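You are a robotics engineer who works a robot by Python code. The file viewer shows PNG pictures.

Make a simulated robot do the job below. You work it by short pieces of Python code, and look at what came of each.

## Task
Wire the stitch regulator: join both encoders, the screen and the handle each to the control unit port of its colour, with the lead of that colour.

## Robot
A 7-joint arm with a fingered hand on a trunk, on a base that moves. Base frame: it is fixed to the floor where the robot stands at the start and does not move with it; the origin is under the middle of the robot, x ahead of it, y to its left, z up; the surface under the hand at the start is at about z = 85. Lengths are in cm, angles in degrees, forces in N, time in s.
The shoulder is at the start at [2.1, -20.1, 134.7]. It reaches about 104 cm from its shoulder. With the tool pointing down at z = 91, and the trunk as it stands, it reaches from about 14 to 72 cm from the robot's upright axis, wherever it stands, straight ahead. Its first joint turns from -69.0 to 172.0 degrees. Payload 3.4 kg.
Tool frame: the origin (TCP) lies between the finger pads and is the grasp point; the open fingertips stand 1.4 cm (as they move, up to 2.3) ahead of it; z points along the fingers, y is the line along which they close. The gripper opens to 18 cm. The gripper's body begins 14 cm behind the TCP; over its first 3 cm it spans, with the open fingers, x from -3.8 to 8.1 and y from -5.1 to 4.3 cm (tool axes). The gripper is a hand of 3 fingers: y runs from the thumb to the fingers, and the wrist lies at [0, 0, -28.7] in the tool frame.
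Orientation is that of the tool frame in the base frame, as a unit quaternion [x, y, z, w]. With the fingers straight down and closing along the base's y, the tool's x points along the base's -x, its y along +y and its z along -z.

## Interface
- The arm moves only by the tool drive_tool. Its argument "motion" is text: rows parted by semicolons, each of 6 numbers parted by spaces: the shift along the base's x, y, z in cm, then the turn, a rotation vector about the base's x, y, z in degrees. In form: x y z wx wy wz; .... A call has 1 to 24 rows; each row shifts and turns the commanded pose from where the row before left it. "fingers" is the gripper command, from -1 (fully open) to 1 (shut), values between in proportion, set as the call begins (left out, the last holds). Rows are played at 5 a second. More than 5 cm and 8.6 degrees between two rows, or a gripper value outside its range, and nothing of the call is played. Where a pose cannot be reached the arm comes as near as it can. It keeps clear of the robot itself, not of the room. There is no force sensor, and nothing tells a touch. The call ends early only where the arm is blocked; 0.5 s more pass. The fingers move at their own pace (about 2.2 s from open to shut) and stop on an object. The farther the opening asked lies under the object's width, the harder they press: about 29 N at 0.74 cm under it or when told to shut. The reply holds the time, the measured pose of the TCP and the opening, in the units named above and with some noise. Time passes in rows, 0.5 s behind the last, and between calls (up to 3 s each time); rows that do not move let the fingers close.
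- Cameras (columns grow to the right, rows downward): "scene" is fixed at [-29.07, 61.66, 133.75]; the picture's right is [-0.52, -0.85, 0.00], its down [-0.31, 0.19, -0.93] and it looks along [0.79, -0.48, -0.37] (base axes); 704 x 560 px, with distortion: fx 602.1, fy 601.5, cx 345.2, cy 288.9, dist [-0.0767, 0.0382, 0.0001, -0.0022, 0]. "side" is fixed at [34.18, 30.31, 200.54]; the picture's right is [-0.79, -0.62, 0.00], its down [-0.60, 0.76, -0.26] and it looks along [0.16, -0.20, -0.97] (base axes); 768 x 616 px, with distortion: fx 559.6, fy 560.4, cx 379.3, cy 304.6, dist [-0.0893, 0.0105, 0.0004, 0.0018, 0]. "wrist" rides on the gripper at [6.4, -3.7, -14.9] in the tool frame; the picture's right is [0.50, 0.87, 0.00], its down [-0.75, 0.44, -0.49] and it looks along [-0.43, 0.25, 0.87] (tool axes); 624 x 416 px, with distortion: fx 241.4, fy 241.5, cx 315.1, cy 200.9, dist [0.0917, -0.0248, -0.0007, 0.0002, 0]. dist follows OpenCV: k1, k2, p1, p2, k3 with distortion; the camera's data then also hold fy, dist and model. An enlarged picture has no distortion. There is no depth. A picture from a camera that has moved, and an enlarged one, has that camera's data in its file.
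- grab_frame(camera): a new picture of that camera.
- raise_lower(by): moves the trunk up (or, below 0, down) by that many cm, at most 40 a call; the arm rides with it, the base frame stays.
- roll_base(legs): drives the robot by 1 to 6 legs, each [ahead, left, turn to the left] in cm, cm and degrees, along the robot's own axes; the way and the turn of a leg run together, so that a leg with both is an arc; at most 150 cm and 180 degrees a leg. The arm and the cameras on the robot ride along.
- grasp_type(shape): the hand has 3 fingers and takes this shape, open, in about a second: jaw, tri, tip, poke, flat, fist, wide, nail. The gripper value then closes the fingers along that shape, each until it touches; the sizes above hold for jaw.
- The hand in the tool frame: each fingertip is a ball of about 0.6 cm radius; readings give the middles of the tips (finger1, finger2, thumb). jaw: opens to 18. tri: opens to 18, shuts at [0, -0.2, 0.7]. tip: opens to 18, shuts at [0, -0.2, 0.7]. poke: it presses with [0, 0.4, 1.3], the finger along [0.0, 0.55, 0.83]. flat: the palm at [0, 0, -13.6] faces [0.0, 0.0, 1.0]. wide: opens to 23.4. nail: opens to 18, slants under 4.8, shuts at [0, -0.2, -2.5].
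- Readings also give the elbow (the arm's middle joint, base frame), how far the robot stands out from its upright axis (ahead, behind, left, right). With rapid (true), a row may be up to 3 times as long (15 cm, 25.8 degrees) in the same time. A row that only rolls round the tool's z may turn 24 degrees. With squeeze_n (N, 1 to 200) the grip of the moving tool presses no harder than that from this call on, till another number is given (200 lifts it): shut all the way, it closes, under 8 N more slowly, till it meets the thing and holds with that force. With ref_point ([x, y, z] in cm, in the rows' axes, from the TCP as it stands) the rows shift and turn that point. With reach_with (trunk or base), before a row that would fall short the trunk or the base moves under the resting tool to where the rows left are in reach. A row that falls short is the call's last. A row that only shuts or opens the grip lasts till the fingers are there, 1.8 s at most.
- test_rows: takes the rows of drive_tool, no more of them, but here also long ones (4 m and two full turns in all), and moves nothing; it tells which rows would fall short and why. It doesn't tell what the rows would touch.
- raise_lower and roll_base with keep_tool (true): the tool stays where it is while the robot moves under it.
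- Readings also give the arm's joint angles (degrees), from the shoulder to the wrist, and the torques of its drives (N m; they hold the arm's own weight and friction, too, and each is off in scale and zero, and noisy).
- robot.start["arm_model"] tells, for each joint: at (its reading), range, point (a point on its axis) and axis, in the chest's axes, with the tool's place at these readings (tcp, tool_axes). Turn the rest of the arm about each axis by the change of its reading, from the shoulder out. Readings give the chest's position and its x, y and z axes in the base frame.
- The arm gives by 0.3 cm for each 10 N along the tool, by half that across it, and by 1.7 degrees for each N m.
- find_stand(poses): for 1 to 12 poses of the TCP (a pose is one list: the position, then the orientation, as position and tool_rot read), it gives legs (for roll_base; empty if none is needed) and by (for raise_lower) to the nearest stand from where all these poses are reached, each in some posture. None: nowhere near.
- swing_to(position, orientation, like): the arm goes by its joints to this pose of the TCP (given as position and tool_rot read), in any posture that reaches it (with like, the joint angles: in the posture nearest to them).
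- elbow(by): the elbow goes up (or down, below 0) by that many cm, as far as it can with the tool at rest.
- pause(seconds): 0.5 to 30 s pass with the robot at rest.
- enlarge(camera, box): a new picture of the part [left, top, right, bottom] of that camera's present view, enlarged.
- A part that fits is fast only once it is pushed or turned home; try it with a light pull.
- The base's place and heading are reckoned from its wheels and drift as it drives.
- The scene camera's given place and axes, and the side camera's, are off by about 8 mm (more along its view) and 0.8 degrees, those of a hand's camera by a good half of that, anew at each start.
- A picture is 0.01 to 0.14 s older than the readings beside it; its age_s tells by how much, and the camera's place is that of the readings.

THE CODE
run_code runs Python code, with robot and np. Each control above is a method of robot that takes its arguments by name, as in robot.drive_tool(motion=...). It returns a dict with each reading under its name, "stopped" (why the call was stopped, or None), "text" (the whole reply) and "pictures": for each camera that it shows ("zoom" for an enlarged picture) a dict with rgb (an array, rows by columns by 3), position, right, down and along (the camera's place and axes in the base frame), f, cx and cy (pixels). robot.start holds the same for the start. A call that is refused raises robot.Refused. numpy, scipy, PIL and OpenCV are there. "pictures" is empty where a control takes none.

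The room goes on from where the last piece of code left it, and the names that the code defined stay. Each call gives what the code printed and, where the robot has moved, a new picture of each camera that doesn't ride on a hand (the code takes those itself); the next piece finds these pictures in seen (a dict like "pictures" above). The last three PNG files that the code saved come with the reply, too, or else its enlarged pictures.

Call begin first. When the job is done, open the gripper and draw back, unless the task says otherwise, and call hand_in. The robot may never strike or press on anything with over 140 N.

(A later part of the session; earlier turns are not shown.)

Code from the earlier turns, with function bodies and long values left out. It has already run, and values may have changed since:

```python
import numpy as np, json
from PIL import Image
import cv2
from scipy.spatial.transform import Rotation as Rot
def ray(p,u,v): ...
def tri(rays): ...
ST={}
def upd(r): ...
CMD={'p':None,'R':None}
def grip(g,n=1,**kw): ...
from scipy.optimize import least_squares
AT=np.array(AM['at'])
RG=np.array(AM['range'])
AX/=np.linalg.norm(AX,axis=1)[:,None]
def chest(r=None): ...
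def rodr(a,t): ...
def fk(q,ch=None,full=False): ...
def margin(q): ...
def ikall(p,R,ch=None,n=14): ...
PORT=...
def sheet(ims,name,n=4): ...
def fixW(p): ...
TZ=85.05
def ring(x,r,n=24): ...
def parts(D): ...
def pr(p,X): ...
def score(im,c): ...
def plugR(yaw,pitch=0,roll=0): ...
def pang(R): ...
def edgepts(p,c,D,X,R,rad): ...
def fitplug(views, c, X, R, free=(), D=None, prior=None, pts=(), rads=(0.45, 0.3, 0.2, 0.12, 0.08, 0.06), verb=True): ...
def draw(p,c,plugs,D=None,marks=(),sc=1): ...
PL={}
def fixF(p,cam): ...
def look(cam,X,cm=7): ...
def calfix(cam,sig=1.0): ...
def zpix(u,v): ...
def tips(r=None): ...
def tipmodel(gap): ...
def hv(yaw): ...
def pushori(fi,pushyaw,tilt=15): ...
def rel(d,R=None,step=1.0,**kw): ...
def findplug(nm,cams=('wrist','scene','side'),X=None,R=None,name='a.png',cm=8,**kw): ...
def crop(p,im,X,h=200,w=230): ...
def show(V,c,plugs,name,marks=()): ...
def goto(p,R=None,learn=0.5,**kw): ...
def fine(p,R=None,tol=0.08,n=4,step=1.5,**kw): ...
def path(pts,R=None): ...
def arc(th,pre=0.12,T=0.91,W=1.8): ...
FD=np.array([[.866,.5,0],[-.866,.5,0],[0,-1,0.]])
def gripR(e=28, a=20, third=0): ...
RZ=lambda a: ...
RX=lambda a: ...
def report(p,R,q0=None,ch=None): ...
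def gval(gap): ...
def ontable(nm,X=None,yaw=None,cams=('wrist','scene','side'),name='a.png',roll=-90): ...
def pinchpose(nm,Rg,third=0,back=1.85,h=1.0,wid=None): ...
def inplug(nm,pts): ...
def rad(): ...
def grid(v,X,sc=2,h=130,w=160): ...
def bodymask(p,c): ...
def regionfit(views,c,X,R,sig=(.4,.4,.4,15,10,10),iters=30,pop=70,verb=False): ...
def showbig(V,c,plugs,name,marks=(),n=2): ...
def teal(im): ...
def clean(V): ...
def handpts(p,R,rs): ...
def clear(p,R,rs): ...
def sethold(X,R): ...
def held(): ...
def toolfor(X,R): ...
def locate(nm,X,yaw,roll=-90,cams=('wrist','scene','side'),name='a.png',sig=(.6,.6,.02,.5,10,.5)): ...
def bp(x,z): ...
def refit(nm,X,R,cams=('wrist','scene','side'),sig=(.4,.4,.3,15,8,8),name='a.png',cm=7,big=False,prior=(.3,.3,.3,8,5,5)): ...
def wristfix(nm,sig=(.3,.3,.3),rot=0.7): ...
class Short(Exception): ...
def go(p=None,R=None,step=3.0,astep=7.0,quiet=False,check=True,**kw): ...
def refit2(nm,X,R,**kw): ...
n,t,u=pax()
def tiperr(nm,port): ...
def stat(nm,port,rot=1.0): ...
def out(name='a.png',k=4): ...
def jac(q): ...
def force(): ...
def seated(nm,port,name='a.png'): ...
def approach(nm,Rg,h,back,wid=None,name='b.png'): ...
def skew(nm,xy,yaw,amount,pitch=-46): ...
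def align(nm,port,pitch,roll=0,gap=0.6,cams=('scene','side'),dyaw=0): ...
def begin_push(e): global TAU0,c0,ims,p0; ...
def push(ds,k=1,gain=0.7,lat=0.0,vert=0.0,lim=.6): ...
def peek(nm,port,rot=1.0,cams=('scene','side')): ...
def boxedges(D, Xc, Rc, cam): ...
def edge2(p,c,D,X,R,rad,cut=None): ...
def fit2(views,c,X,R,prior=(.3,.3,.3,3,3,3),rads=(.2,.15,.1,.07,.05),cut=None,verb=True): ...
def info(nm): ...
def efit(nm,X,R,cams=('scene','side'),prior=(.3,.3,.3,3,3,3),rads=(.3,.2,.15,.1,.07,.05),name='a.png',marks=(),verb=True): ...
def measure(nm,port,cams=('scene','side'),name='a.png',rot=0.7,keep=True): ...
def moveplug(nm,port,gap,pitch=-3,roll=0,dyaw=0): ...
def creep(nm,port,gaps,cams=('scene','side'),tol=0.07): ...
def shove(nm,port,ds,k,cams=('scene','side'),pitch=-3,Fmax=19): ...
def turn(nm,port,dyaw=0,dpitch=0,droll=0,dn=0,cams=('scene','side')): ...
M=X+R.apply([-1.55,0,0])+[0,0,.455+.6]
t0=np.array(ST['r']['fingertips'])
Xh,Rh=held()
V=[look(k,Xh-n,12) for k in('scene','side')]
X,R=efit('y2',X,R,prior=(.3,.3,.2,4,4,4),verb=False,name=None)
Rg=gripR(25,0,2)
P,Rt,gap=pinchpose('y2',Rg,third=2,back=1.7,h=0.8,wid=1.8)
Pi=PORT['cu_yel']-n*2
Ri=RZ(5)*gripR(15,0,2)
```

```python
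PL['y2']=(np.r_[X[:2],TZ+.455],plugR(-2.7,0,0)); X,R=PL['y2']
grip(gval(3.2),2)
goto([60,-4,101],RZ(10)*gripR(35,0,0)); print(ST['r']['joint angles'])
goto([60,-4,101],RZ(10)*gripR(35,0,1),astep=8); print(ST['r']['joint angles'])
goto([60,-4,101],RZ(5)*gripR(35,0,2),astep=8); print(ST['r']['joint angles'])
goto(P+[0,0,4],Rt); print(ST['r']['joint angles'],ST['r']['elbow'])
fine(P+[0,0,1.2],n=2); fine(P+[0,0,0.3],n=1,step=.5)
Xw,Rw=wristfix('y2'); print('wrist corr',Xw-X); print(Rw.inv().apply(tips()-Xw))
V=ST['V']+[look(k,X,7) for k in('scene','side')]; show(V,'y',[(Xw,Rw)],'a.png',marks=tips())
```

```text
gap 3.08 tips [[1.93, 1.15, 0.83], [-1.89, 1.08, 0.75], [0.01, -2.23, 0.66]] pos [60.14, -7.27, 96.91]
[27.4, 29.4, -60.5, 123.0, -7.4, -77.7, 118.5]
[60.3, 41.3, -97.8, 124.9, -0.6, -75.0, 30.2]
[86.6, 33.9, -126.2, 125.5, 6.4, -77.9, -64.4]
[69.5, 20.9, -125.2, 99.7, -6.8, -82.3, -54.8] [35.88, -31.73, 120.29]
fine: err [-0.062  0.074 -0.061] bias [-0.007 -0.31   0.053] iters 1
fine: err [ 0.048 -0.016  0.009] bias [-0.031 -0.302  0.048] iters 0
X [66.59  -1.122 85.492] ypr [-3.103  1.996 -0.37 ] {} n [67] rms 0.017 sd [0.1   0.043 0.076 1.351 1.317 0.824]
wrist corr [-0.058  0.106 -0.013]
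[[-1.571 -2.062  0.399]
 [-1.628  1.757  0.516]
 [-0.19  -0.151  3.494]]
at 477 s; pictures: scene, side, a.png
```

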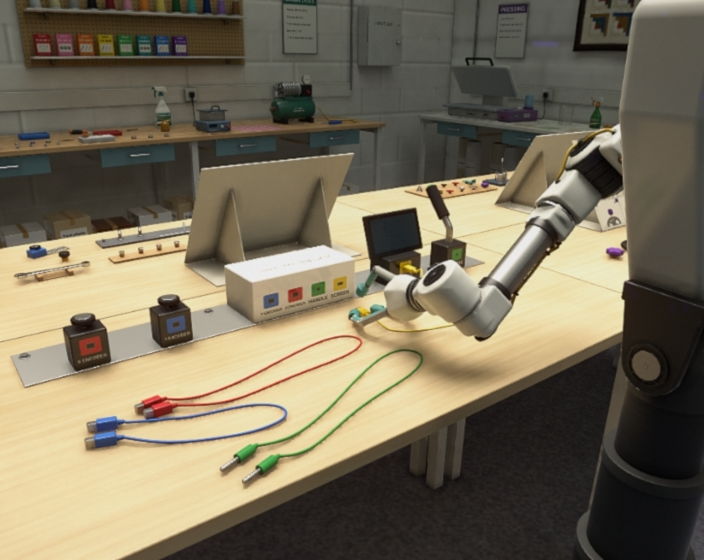

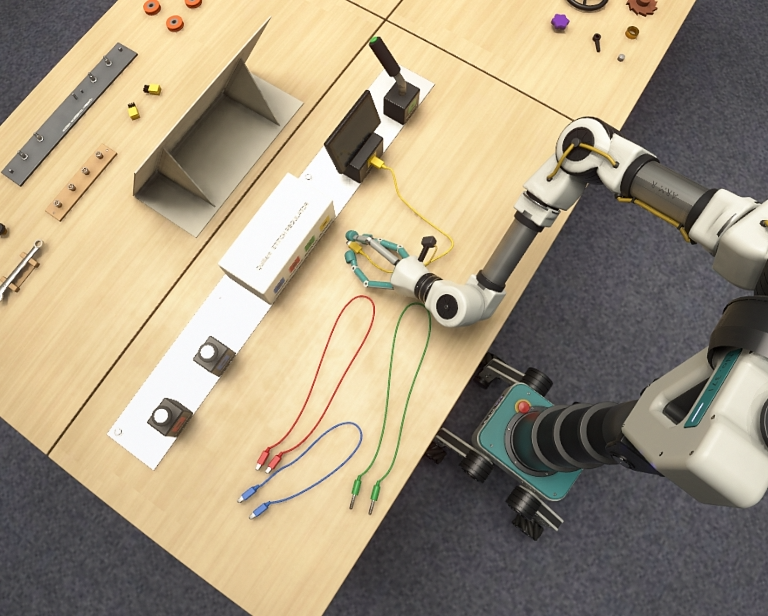

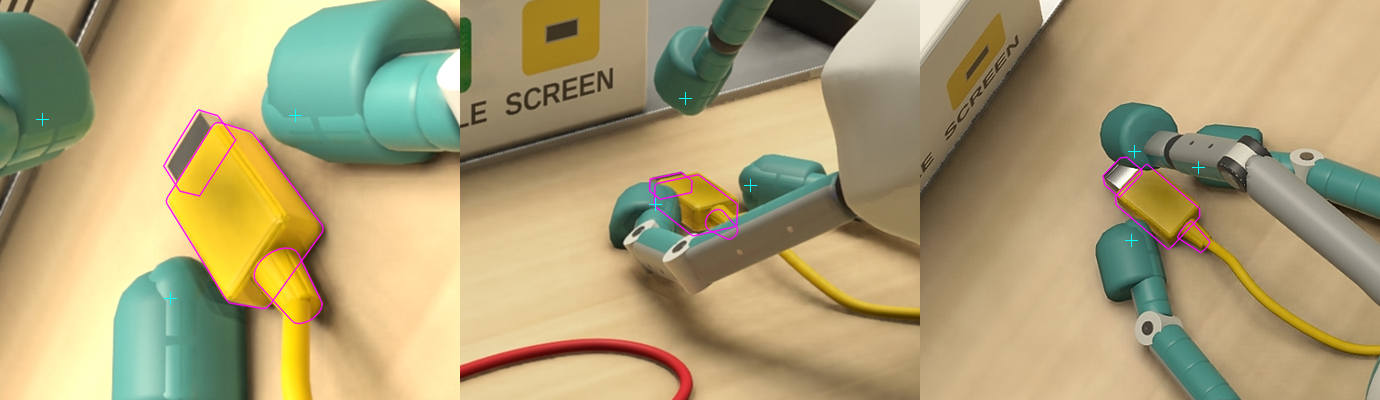

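```python
P2=P+np.array([-0.1,0.2,0])
TAU0=np.array(ST['r']['joint torques'])
for dz in (0.1,-0.02,-0.14):
    goto(P2+[0,0,dz],learn=0,step=.15); print(dz,ST['p']-P2,force(),(tips()[:,2]-TZ).round(2))
def fs():
    tt=np.array(ST['r']['fingertips']); r=(tt*FD).sum(1); s=(tt*np.cross([0,0,1],FD)).sum(1); return 'r %s s %s z %s gap %.2f'%(r.round(2),s.round(2),tt[:,2].round(2),ST['r']['finger_gap'])
print(fs())
```

```text
0.1 [-0.072 -0.116  0.109] [ 0.7  0.4 -1. ] [0.6  0.69 3.73]
-0.02 [-0.062 -0.126  0.099] [ 1.8  1.1 -3.4] [0.59 0.68 3.72]
-0.14 [-0.082  0.034 -0.081] [ 1.3  0.5 -4. ] [0.62 0.71 3.54]
r [2.17 2.03 2.23] s [-0.14  0.18  0.01] z [0.73 0.73 0.66] gap 3.17
at 479 s; pictures: scene, side
```

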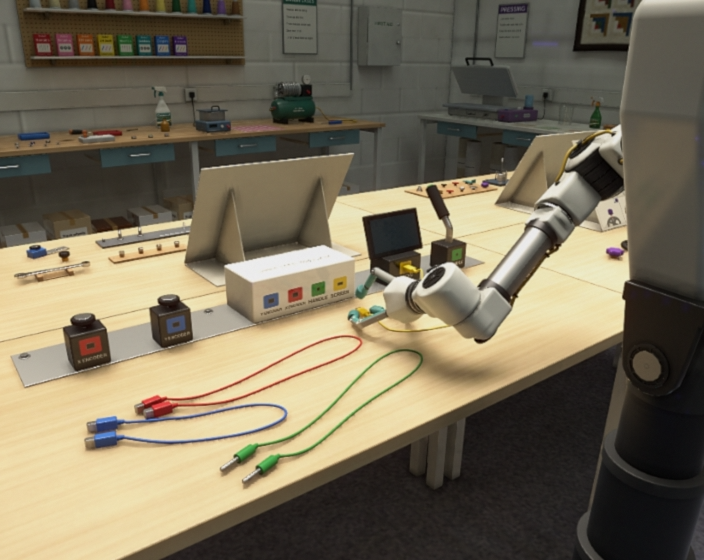

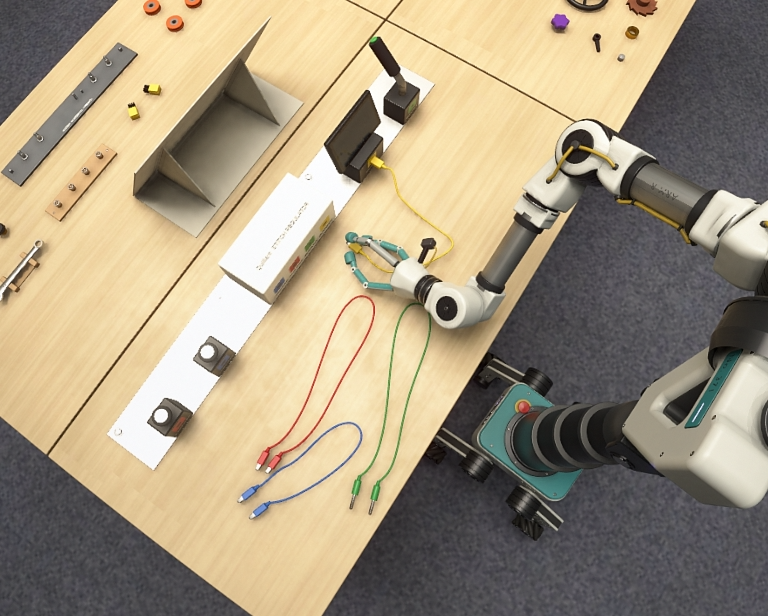

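```python
goto(P2+[0,0,-.24],learn=0,step=.15); print(fs(),force())
grip(gval(1.8),4,squeeze_n=12); print(fs(),force(),(tips()[:,2]-TZ).round(2))
def hfit(nm,X=None,R=None,cams=('wrist','scene','side'),name='a.png',prior=(.2,.2,.2,5,5,5)):
    if X is None: X,R=PL[nm]
    X,R=efit(nm,X,R,cams,prior=prior,name=name,marks=tips(),verb=True); sethold(X,R); return X,R
X,R=hfit('y2')
```

```text
r [2.15 2.08 2.23] s [-0.04  0.08  0.01] z [0.7  0.79 0.66] gap 3.08 [-0.1  1.1 -6.3]
gap 1.85 tips [[1.53, 0.76, 0.73], [-1.4, 0.83, 0.84], [0.0, -1.61, 0.64]] pos [64.52, -0.95, 86.72]
r [1.7  1.63 1.61] s [-0.11 -0.02  0.  ] z [0.73 0.84 0.64] gap 1.85 [-2.6 -1.4 -0. ] [0.67 0.56 2.85]
X [66.555 -1.254 85.549] ypr [-3.3 -0.1 -0.1] n [87, 52, 69] rms 0.021
tips in plug [[-1.7, -1.34, 0.17], [-1.65, 1.59, 0.06], [-0.79, 0.19, 2.35]] tool z in plug [ 0.905  0.007 -0.424]
at 482 s; pictures: scene, side, a.png
```

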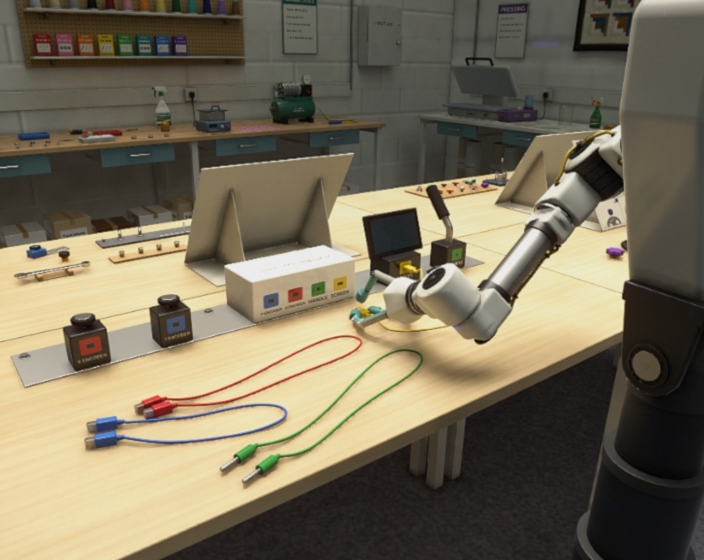

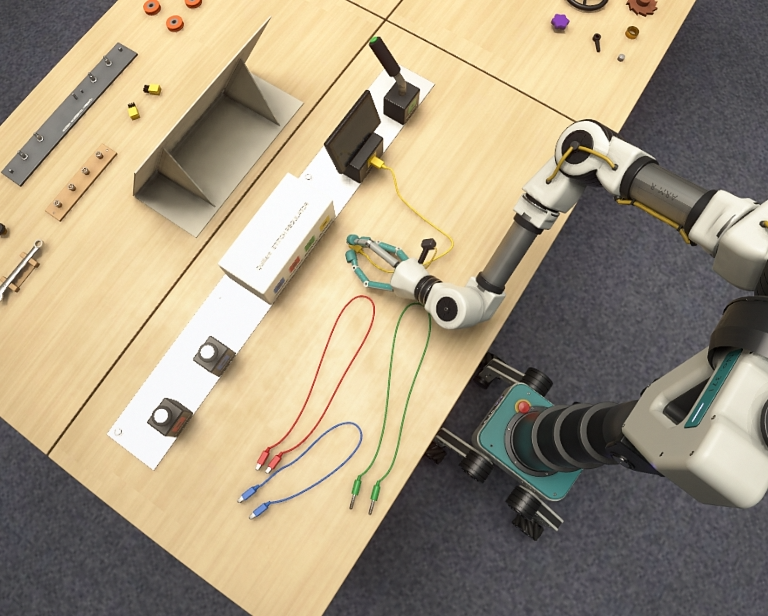

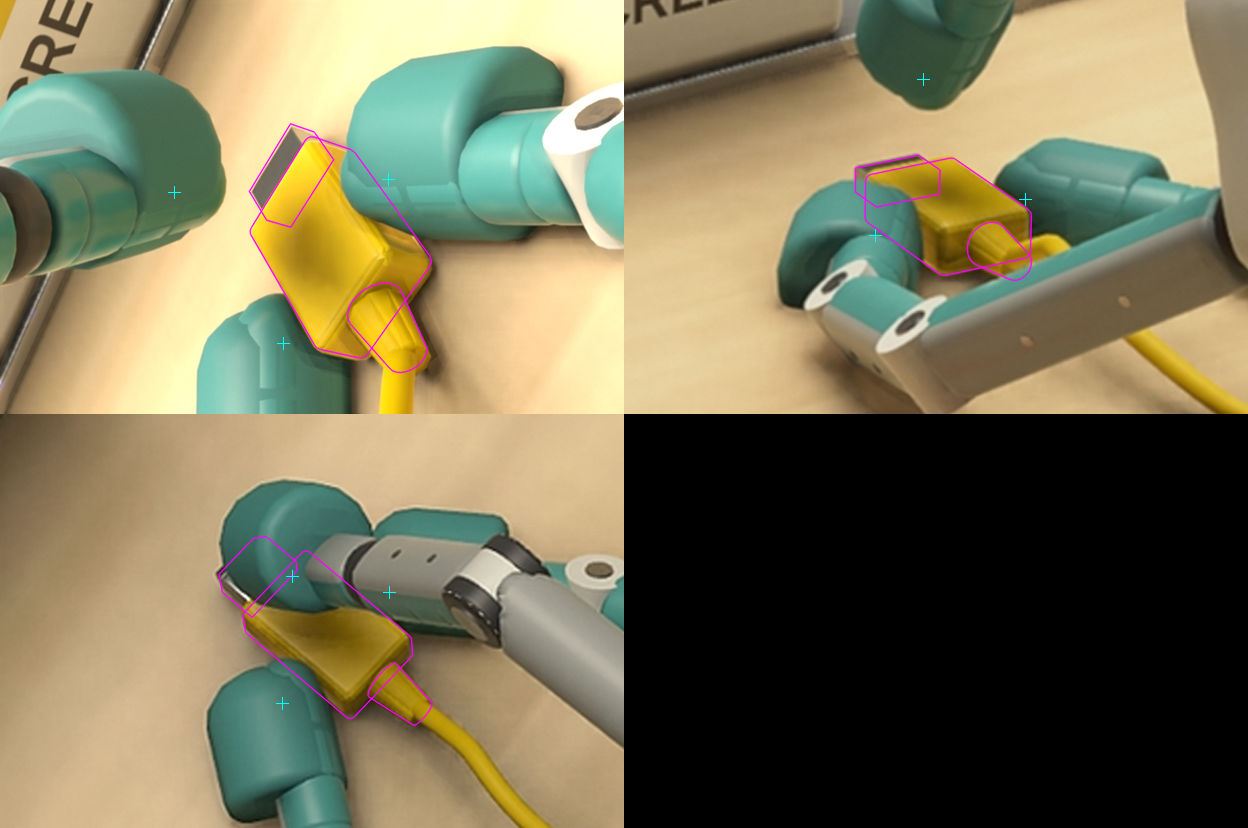

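```python
for g in (1.4,1.0):
    grip(gval(g),4,squeeze_n=15); print(fs(),force(),(tips()[:,2]-TZ).round(2))
    X,R=hfit('y2')
```

```text
gap 1.36 tips [[1.43, 0.75, 0.8], [-1.4, 0.83, 0.84], [-0.02, -1.32, 0.65]] pos [64.67, -0.89, 86.83]
r [1.61 1.63 1.32] s [-0.07 -0.02 -0.02] z [0.8  0.84 0.65] gap 1.36 [ 1.5  1.5 -4.6] [0.76 0.67 2.7 ]
X [66.665 -1.198 85.541] ypr [-2.8 -0.1 -0.3] n [85, 43, 63] rms 0.021
tips in plug [[-1.61, -1.22, 0.26], [-1.59, 1.61, 0.18], [-0.86, 0.21, 2.21]] tool z in plug [ 0.907 -0.002 -0.421]
gap 1.07 tips [[1.26, 0.72, 0.81], [-1.41, 0.7, 0.92], [-0.02, -1.27, 0.78]] pos [64.64, -0.87, 86.78]
r [1.45 1.57 1.27] s [-0.01  0.1  -0.02] z [0.81 0.92 0.78] gap 1.07 [-3.7 -2.2  1.1] [0.74 0.7  2.55]
X [66.725 -1.211 85.55 ] ypr [-3.2  0.3  1.1] n [81, 51, 63] rms 0.022
tips in plug [[-1.67, -1.03, 0.27], [-1.57, 1.64, 0.18], [-0.84, 0.29, 2.05]] tool z in plug [ 0.903 -0.004 -0.431]
at 485 s; pictures: scene, side, a.png
```

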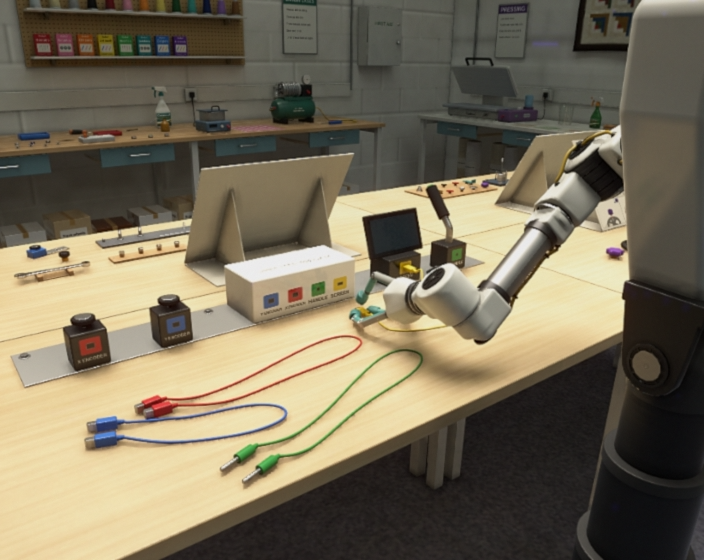

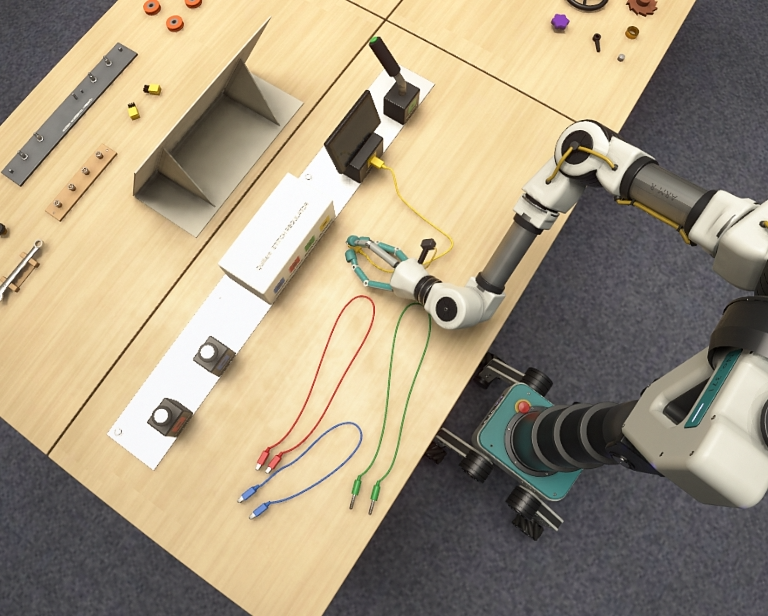

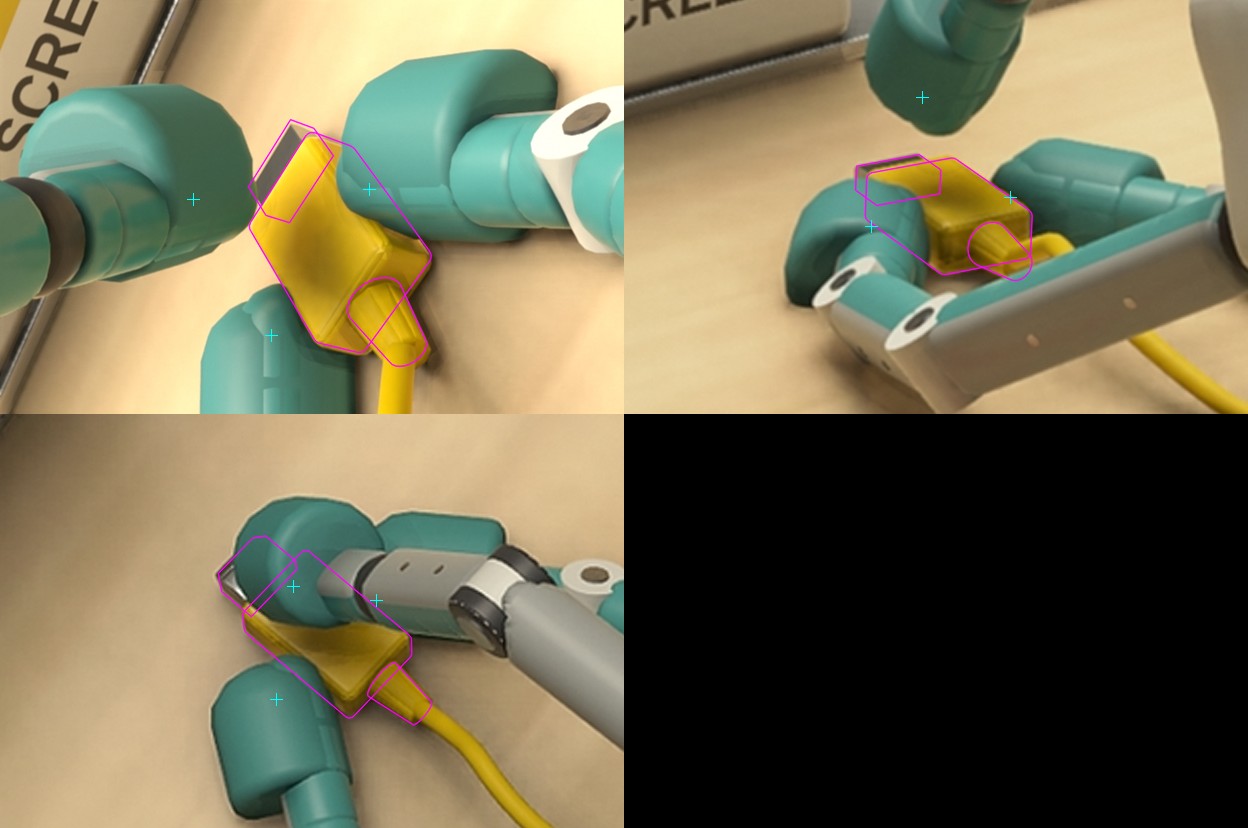

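```python
def fsavg(k=6):
    T=[]; G=[]; Q=[]; Pp=[]
    for i in range(k):
        r=upd(robot.pause(seconds=0.5)); T.append(r['fingertips']); G.append(r['finger_gap']); Q.append(r['joint torques'])
    ST['r']['fingertips']=np.mean(T,0).tolist(); ST['r']['finger_gap']=np.mean(G); ST['r']['joint torques']=np.mean(Q,0).tolist(); return fs()
print(fsavg())
grip(gval(0.3),4,squeeze_n=15); print(fsavg(),force(),(tips()[:,2]-TZ).round(2))
X,R=hfit('y2',name=None)
rel([0,0,0.8],step=.2); print(fsavg())
X,R=hfit('y2',*held())
```

```text
r [1.43 1.4  1.27] s [-0.04  0.11 -0.02] z [0.77 0.78 0.78] gap 1.14
gap 0.82 tips [[1.23, 0.42, 0.81], [-1.27, 0.38, 0.74], [-0.03, 0.0, 0.4]] pos [64.54, -0.93, 86.63]
r [ 1.25  1.29 -0.05] s [-0.22  0.25  0.  ] z [0.76 0.71 0.39] gap 0.69 [-0.8 -0.1  0.3] [0.88 0.9  1.37]
X [66.714 -1.215 85.62 ] ypr [-2.9  1.7  1.4] n [31, 23, 59] rms 0.023
tips in plug [[-1.66, -1.01, 0.39], [-1.71, 1.43, 0.34], [-1.82, 0.19, 0.85]] tool z in plug [ 0.892 -0.012 -0.452]
r [1.19 1.29 0.05] s [-0.17  0.16 -0.03] z [0.65 0.67 0.48] gap 0.61
X [66.713 -1.33  86.438] ypr [-2.4  3.   0.4] n [48, 24, 60] rms 0.018
tips in plug [[-1.85, -0.91, 0.41], [-1.84, 1.41, 0.32], [-1.75, 0.25, 0.92]] tool z in plug [ 0.881 -0.013 -0.473]
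at 497 s; pictures: scene, side, a.png
```

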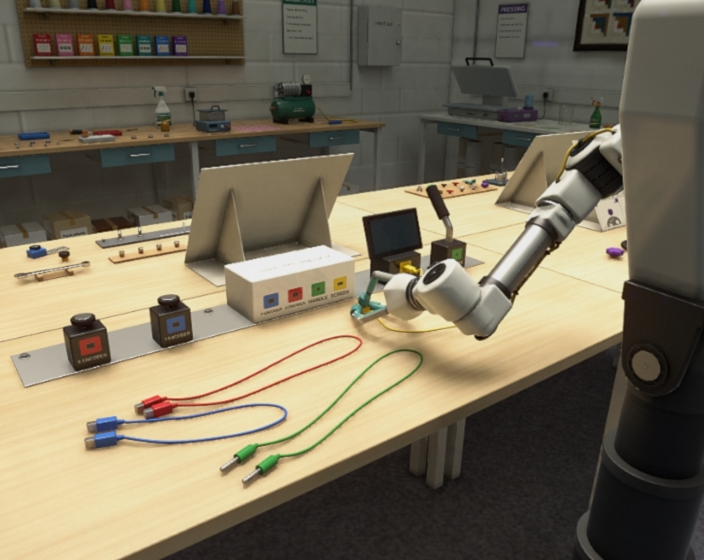

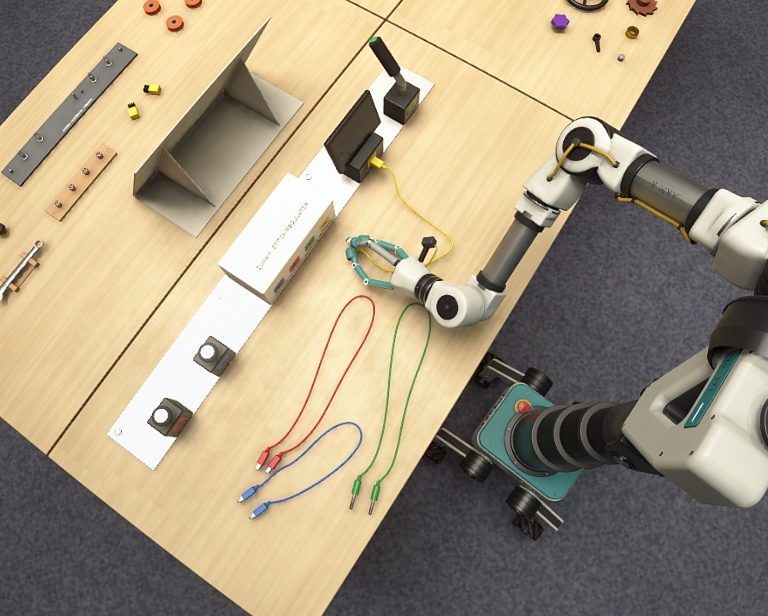

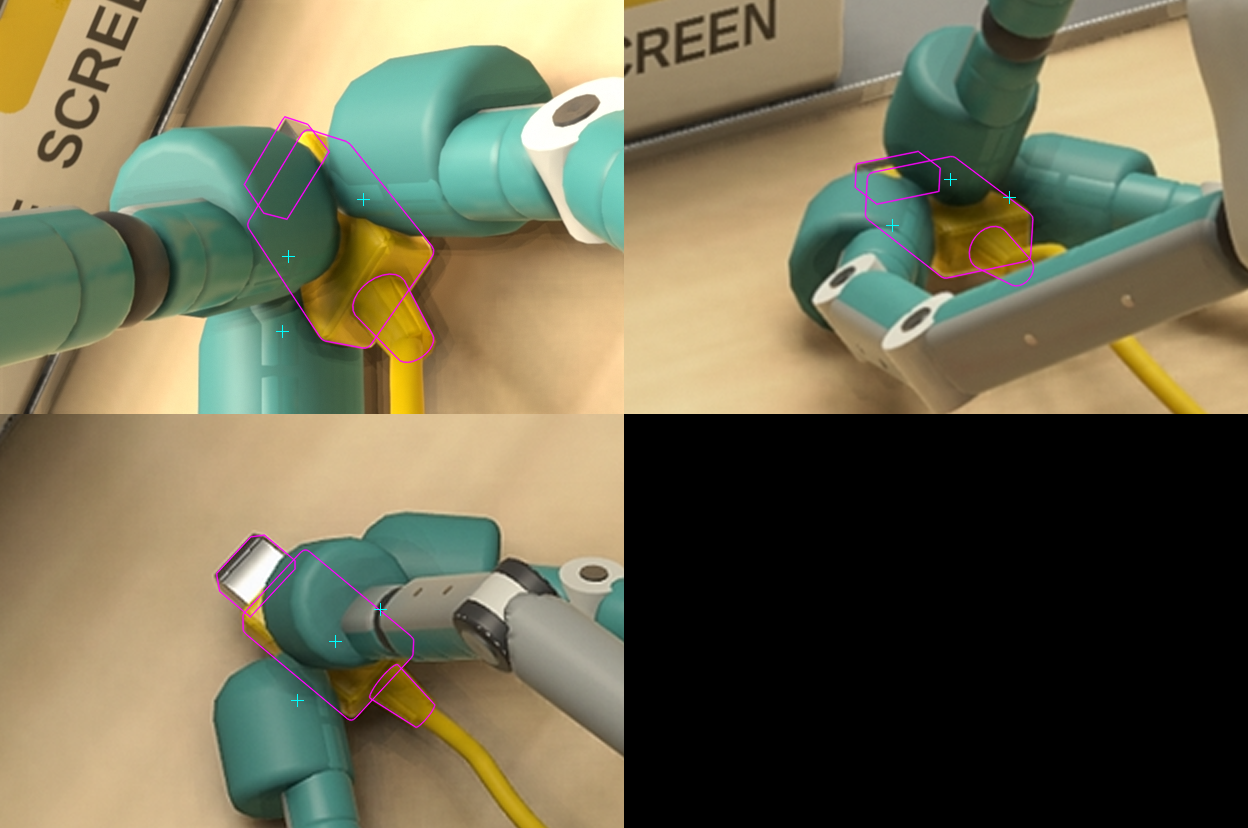

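```python
rel([0,0,-0.8],step=.2); grip(gval(3.2),4,squeeze_n=200); rel([0,0,2.5],step=.5); rel([-3,0,9],step=3)
X,R=locate('y2',[66.7,-1.2,85.5],-2.7,roll=0,cams=('scene','side'),name='a.png')
V=[look(k,np.array([76,6,92]),30) for k in('scene','side')]; sheet([v['rgb'] for v in V],'b.png',2)
```

```text
gap 3.69 tips [[2.43, 1.28, 0.64], [-2.36, 1.27, 0.74], [0.03, -2.15, 0.64]] pos [64.54, -0.97, 87.16]
X [66.732 -1.317 85.59 ] ypr [-3.416  1.518  1.456] {} n [59, 35] rms 0.020 sd [0.016 0.021 0.023 1.306 0.795 1.018]
at 503 s; pictures: scene, side, a.png, b.png
```

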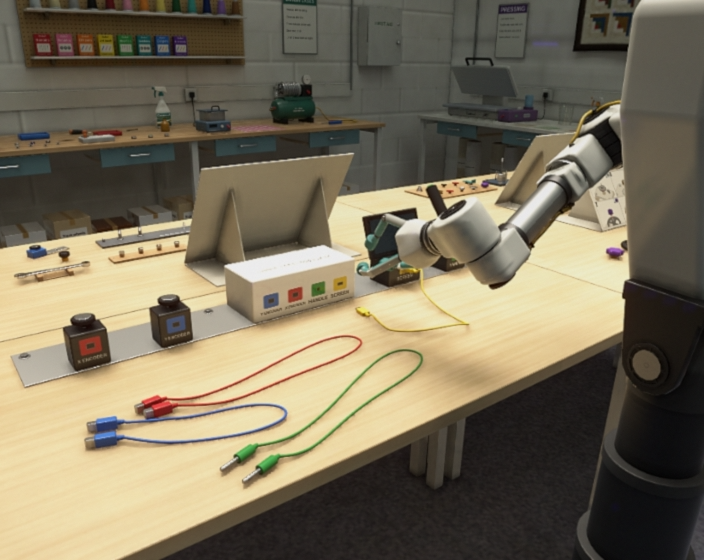

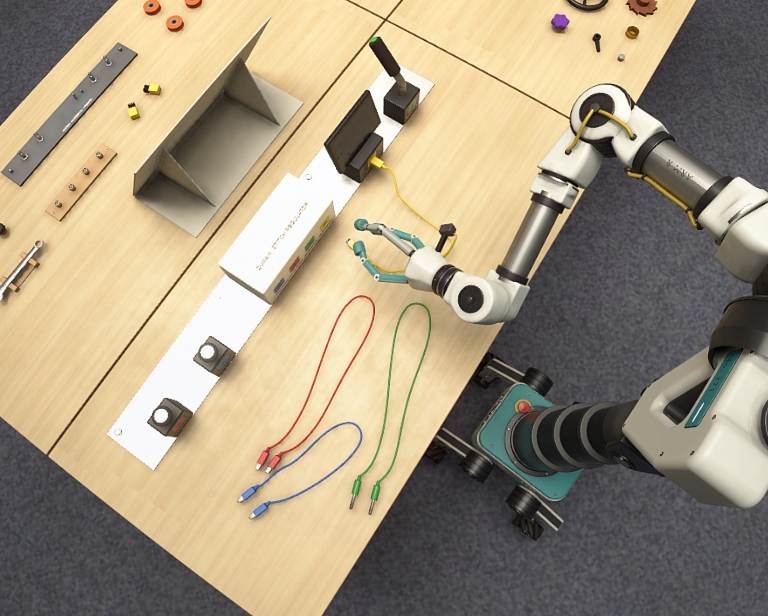

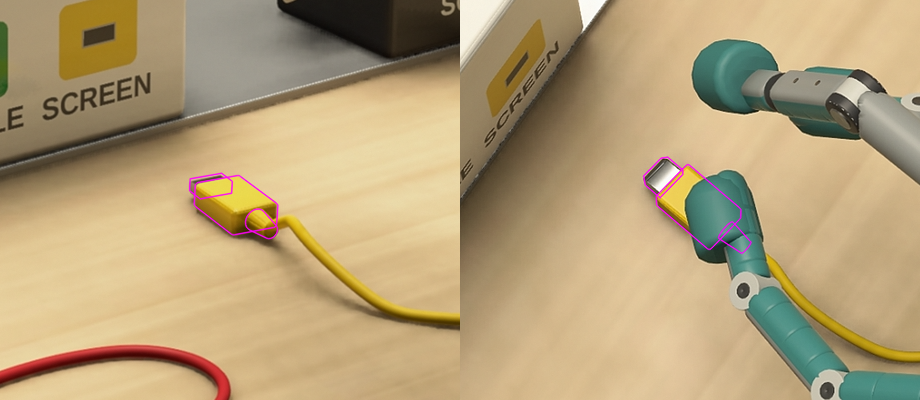

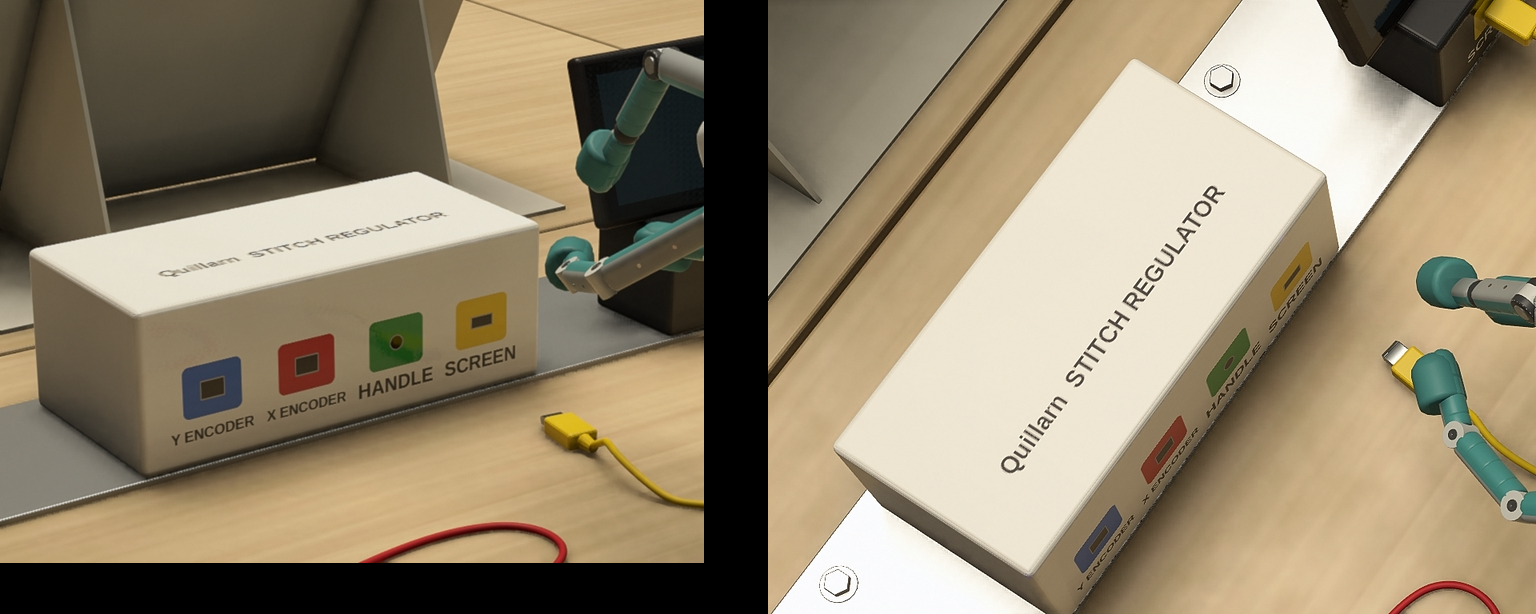

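```python
for a_,b_ in [((138,315),(262,576)),((538,227),(558,176)),((417,172),(365,59)),((31,251),(67,449))]:
    Xc,er=tri([ray(V[0],*a_),ray(V[1],*b_)]); print(Xc,'n %.2f t %.2f h %.2f'%(Xc@n,Xc@t,Xc[2]-TZ),er)
print({k:round(p_@t,2) for k,p_ in PORT.items()})
def axes(q,ch=None):
    cp,cR=ch or chest(); R=np.eye(3); A=[]
    for i in range(7):
        A.append(cR@R@AX[i]); R=R@rodr(AX[i],np.radians(q[i]-AT[i]))
    return np.array(A)
q=np.array(ST['r']['joint angles']); print(q,axes(q)[5],fk(q,full=True)[2][4:7])
def housing(q,ch=None):
    p,Rt,P=fk(q,ch,full=True); w=p-Rt[:,2]*28.7; return w,axes(q,ch)[5]
w,a6=housing(q); print(w,a6)
v=look('scene',w,35); im=v['rgb'].copy()
for s_,col in ((0,(255,0,0)),(6.5,(0,255,0)),(-6.5,(0,0,255)),(11,(0,255,255)),(-11,(255,0,255))):
    uv=pr(v,w+a6*s_); cv2.circle(im,(int(uv[0]),int(uv[1])),4,col,-1)
Image.fromarray(im).save('a.png')
```

```text
[71.093 20.438 94.326] n 72.60 t 14.16 h 9.28 [0.038, 0.038]
[73.305 -4.132 94.125] n 72.67 t -10.51 h 9.08 [0.004, 0.004]
[84.847 -3.054 94.379] n 84.26 t -10.44 h 9.33 [0.044, 0.044]
[82.568 21.476 94.411] n 84.13 t 14.20 h 9.36 [0.009, 0.009]
{'cu_blue': np.float64(10.22), 'cu_red': np.float64(4.63), 'cu_green': np.float64(-0.96), 'cu_yel': np.float64(-6.55), 'screen': np.float64(-25.16), 'handle': np.float64(-42.15), 'encY': np.float64(29.75), 'encX': np.float64(44.72)}
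[  72.9   24.4 -121.3  113.3   -4.2  -90.7  -60.4] [0.395 0.479 0.784] [[ 37.145 -23.379 116.237]
 [ 35.487   0.978 110.632]
 [ 40.457   0.712 108.292]]
[ 35.505   0.972 110.62 ] [0.395 0.479 0.784]
at 503 s; pictures: a.png
```

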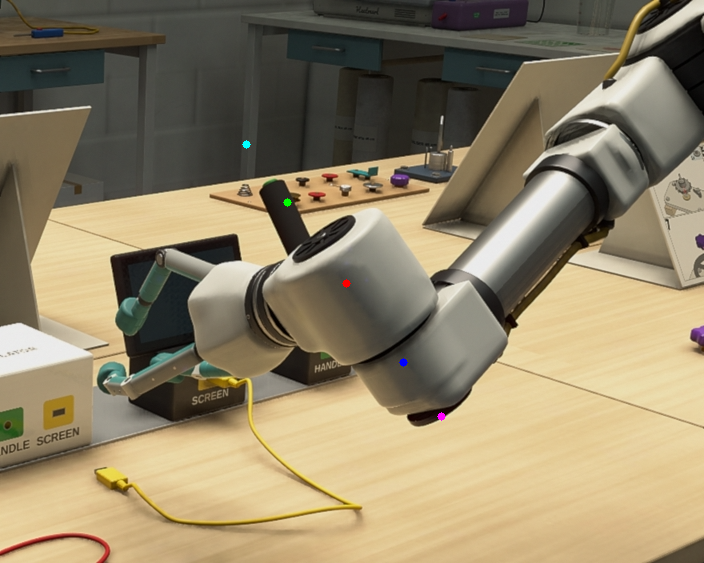

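```python
CUZ=TZ+9.3
def armclear(q,ch=None):
    w,a=housing(q,ch); s=np.sqrt(max(0,1-a[2]**2)); return min(w[2]-10.2*a[2]-3.6*s,w[2]+3.7*a[2]-4.5*s,w[2]-4*a[2]-4.5*s)-TZ
def nt(a,b,z): return n*a+t*b+u*z
poses={'pick':(np.array([65.2,-1.2,86.3]),RZ(-3)*gripR(62,0,2)),'plat':(nt(72.5,-5,CUZ+1),RZ(5)*gripR(68,0,2)),'plat35':(nt(72,-5,CUZ),RZ(5)*gripR(35,0,2)),'ins15':(PORT['cu_yel']-n*2.7,RZ(5)*gripR(15,0,2)),'ins3':(PORT['cu_yel']-n*2.7,RZ(5)*gripR(3,0,2))}
for k,(p_,R_) in poses.items():
    print(k)
    for q in ikall(p_,R_,n=16): print('   ',q.round(),'m',margin(q).round(),'clear %.1f'%armclear(q),'elbow',fk(q,full=True)[2][3].round())
```

```text
pick
    [ 60.  23. -92.  95.  33. -74. -96.] m 41.0 clear 18.6 elbow [ 34. -32. 117.]
    [  75.   21.  -98.   79. -130.   64.   74.] m 34.0 clear 20.9 elbow [ 38. -31. 125.]
    [ 20. -14.  -4.  91. 164.  85.   6.] m 0.0 clear 21.9 elbow [ 18. -10. 101.]
plat
    [  77.   17.  -94.   82.   58.  -70. -114.] m 40.0 clear 30.0 elbow [ 39. -28. 126.]
    [  83.   15.  -95.   60. -108.   64.   46.] m 38.0 clear 31.6 elbow [ 40. -27. 130.]
    [ 41. -18.   4.  75. 163.  93.  -4.] m 1.0 clear 32.3 elbow [ 29.  -8. 110.]
plat35
    [  44.   21.  -75.   93.   -5.  -65. -105.] m 44.0 clear 15.5 elbow [ 29. -31. 109.]
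    [  81.   21. -106.   90. -159.   60.   94.] m 5.0 clear 20.1 elbow [ 39. -31. 129.]
ins15
    [ 34.  23. -78.  80. -46. -53. -76.] m 46.0 clear 1.1 elbow [ 23. -32. 105.]
    [ 20.  16. -56.  79. -54. -42. -90.] m 39.0 clear 1.1 elbow [ 17. -28. 100.]
    [ 22.  19. -46.  95. 147.  46.  65.] m 17.0 clear 6.5 elbow [ 18. -30. 102.]
    [   2.  -23.    8.   82. -150.   12.  -55.] m 0.0 clear 1.6 elbow [  7.  -5. 100.]
ins3
    [ 26.  18. -67.  68. -75. -48. -60.] m 41.0 clear -4.6 elbow [ 20. -29. 102.]
    [ 15.  13. -42.  90. 118.  36.  82.] m 36.0 clear 1.7 elbow [ 14. -26.  99.]
    [   9.    3.  -28.   69. -111.  -24.  -58.] m 26.0 clear -4.6 elbow [ 11. -21.  98.]
at 503 s; pictures: none, as the robot has not moved
```

```python
def chat(bx,by,dz=0,hd=0): 
    Q=RZ(hd).as_matrix(); return (np.array([bx,by,135.0+dz])+Q@np.array([0.5,-0.7,0]),Q)
def swivel(p,R,ch,q0):
    # family of solutions by J3 value
    out=[]; q=np.array(q0,float); Rm=R.as_matrix()
    for j3 in np.arange(-140,21,20):
        def f(x):
            qq=np.r_[x[:2],j3,x[2:]]; pp,RR=fk(qq,ch); return np.r_[pp-p,Rot.from_matrix(RR@Rm.T).as_rotvec()*40]
        idx=[0,1,3,4,5,6]; s=least_squares(f,np.clip(q[idx],RG[idx,0]+1,RG[idx,1]-1),bounds=(RG[idx,0],RG[idx,1]),max_nfev=60)
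        qq=np.r_[s.x[:2],j3,s.x[2:]]
        if np.linalg.norm(s.fun)<.3: out.append(qq); q=qq
    return out
q0=[70,21,-125,100,-7,-82,-55]
for (bx,by,dz) in [(0,0,8),(0,18,0),(0,18,8),(0,24,8),(-6,20,8)]:
    ch=chat(bx,by,dz); print('base',bx,by,dz)
    for k in ('cu_yel','cu_blue'):
        S=swivel(PORT[k]-n*2.7,RZ(5)*gripR(6,0,2),ch,q0)
        print('  ',k,' | '.join('J3 %d J2 %d J5 %d c%.1f e%d'%(q[2],q[1],q[4],armclear(q,ch),fk(q,ch,True)[2][3][2]) for q in S))
```

```text
base 0 0 8
   cu_yel J3 -140 J2 8 J5 -27 c-0.4 e120 | J3 -120 J2 13 J5 -43 c-1.4 e117 | J3 -100 J2 15 J5 -57 c-2.0 e113 | J3 -80 J2 14 J5 -73 c-2.4 e110 | J3 -60 J2 11 J5 -89 c-2.5 e108 | J3 -40 J2 5 J5 -110 c-2.3 e106 | J3 -20 J2 -1 J5 -138 c-1.3 e105
   cu_blue J3 -140 J2 -12 J5 -17 c-1.2 e117 | J3 -120 J2 -9 J5 -36 c-1.8 e114 | J3 -100 J2 -8 J5 -55 c-2.1 e112 | J3 -80 J2 -9 J5 -75 c-2.3 e111 | J3 -60 J2 -11 J5 -95 c-2.3 e110 | J3 -40 J2 -14 J5 -117 c-2.2 e110 | J3 -20 J2 -18 J5 -142 c-1.8 e109
base 0 18 0
   cu_yel J3 -140 J2 34 J5 -41 c-0.1 e121 | J3 -120 J2 39 J5 -51 c-1.1 e117 | J3 -100 J2 42 J5 -59 c-1.8 e113 | J3 -80 J2 41 J5 -67 c-2.3 e109 | J3 -60 J2 37 J5 -76 c-2.6 e106 | J3 -40 J2 30 J5 -88 c-2.8 e102 | J3 -20 J2 20 J5 -109 c-2.4 e99 | J3 0 J2 -4 J5 -52 c-2.4 e96 | J3 20 J2 -16 J5 -86 c-3.3 e98
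   cu_blue J3 -140 J2 15 J5 -26 c-1.2 e118 | J3 -120 J2 22 J5 -39 c-2.3 e113 | J3 -100 J2 24 J5 -50 c-2.8 e108 | J3 -80 J2 23 J5 -61 c-3.2 e104 | J3 -60 J2 18 J5 -72 c-3.3 e100 | J3 -40 J2 10 J5 -87 c-3.3 e98 | J3 -20 J2 -1 J5 -109 c-3.3 e96
base 0 18 8
   cu_yel J3 -140 J2 27 J5 -42 c1.0 e123 | J3 -120 J2 32 J5 -55 c0.1 e120 | J3 -100 J2 34 J5 -67 c-0.5 e117 | J3 -80 J2 33 J5 -80 c-0.9 e114 | J3 -60 J2 30 J5 -94 c-0.9 e111 | J3 -40 J2 25 J5 -113 c-0.5 e109 | J3 -20 J2 18 J5 -142 c1.5 e107 | J3 20 J2 -15 J5 -58 c-1.4 e106
   cu_blue J3 -140 J2 10 J5 -29 c-0.4 e120 | J3 -120 J2 15 J5 -44 c-1.4 e117 | J3 -100 J2 17 J5 -58 c-2.0 e113 | J3 -80 J2 17 J5 -72 c-2.4 e110 | J3 -60 J2 13 J5 -88 c-2.5 e108 | J3 -40 J2 7 J5 -108 c-2.4 e106 | J3 -20 J2 0 J5 -136 c-1.4 e105
base 0 24 8
   cu_yel J3 -140 J2 32 J5 -48 c1.8 e124 | J3 -120 J2 36 J5 -60 c1.0 e121 | J3 -100 J2 38 J5 -72 c0.5 e119 | J3 -80 J2 38 J5 -84 c0.2 e116 | J3 -60 J2 36 J5 -99 c0.2 e113 | J3 -40 J2 31 J5 -118 c0.9 e111 | J3 -20 J2 24 J5 -147 c2.8 e108 | J3 20 J2 -9 J5 -59 c-2.0 e105
   cu_blue J3 -140 J2 17 J5 -34 c-0.1 e121 | J3 -120 J2 22 J5 -47 c-1.1 e118 | J3 -100 J2 24 J5 -60 c-1.7 e115 | J3 -80 J2 24 J5 -74 c-2.1 e111 | J3 -60 J2 20 J5 -89 c-2.2 e109 | J3 -40 J2 14 J5 -107 c-2.0 e106 | J3 -20 J2 7 J5 -136 c-0.8 e105
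base -6 20 8
   cu_yel J3 -140 J2 23 J5 -44 c2.2 e122 | J3 -120 J2 27 J5 -57 c1.4 e120 | J3 -100 J2 29 J5 -71 c0.8 e117 | J3 -80 J2 29 J5 -86 c0.6 e115 | J3 -60 J2 27 J5 -103 c0.7 e113 | J3 -40 J2 23 J5 -125 c1.5 e111 | J3 -20 J2 17 J5 -156 c3.0 e109 | J3 20 J2 -11 J5 -51 c-0.7 e107
   cu_blue J3 -140 J2 9 J5 -29 c0.2 e121 | J3 -120 J2 13 J5 -44 c-0.7 e117 | J3 -100 J2 14 J5 -60 c-1.3 e114 | J3 -80 J2 14 J5 -75 c-1.6 e112 | J3 -60 J2 11 J5 -93 c-1.7 e110 | J3 -40 J2 7 J5 -114 c-1.5 e108 | J3 -20 J2 1 J5 -141 c-0.3 e107
at 503 s; pictures: none, as the robot has not moved
```

```python
PL['y2']=(np.r_[X[:2],TZ+.47],plugR(-3.2,0,0)); X,R=PL['y2']
goto([60,-3,101],RZ(0)*gripR(50,0,2))
goto([60,-3,101],RZ(0)*gripR(50,0,1),astep=8); print(ST['r']['joint angles'])
goto([60,-3,101],RZ(0)*gripR(55,0,0),astep=8); print(ST['r']['joint angles'],ST['r']['elbow'])
grip(gval(3.1),2)
Rg=gripR(60,0,0); P,Rt,gap=pinchpose('y2',Rg,third=0,back=2.15,h=0.62,wid=1.5); print(P,gap,clear(P,Rt,2.15))
goto(P+[-1,0,4],Rt); print(ST['r']['joint angles'],ST['r']['elbow'])
fine(P+[0,0,1.4],n=2); fine(P+[0,0,0.5],n=1,step=.5)
Xw,Rw=wristfix('y2'); print('wrist corr',Xw-X); print(Rw.inv().apply(tips()-Xw))
V=ST['V']+[look(k,X,7) for k in('scene','side')]; show(V,'y',[(Xw,Rw)],'a.png',marks=tips())
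```

```text
[54.7, 30.4, -79.3, 121.3, 19.5, -93.5, 21.3]
[29.6, 8.4, -45.3, 115.2, 1.7, -105.2, 106.3] [22.86, -23.55, 102.77]
gap 3.2 tips [[1.91, 1.23, 0.78], [-1.87, 1.09, 0.76], [0.03, -2.15, 0.64]] pos [59.97, -3.02, 101.04]
[64.91  -1.215 86.666] 1.9178515034183288 balls [ 1.48 -0.13 -0.13] knuckles [10.43  5.46  5.46] cam 14.4 wrist 18.5
[30.1, 5.9, -46.9, 96.2, 2.8, -93.1, 109.5] [23.32, -21.4, 102.86]
fine: err [-0.17  -0.145 -0.016] bias [ 0.114  0.06  -0.078] iters 1
fine: err [ 0.03   0.035 -0.256] bias [0.099 0.043 0.05 ] iters 0
X [66.614 -1.227 85.607] ypr [-3.65  -0.105 -0.238] {} n [78] rms 0.015 sd [0.028 0.041 0.097 1.437 1.286 0.631]
wrist corr [-0.118  0.09   0.087]
[[ 0.68  -0.148  1.761]
 [-2.204 -1.949  0.104]
 [-2.285  1.806  0.222]]
at 516 s; pictures: scene, side, a.png
```

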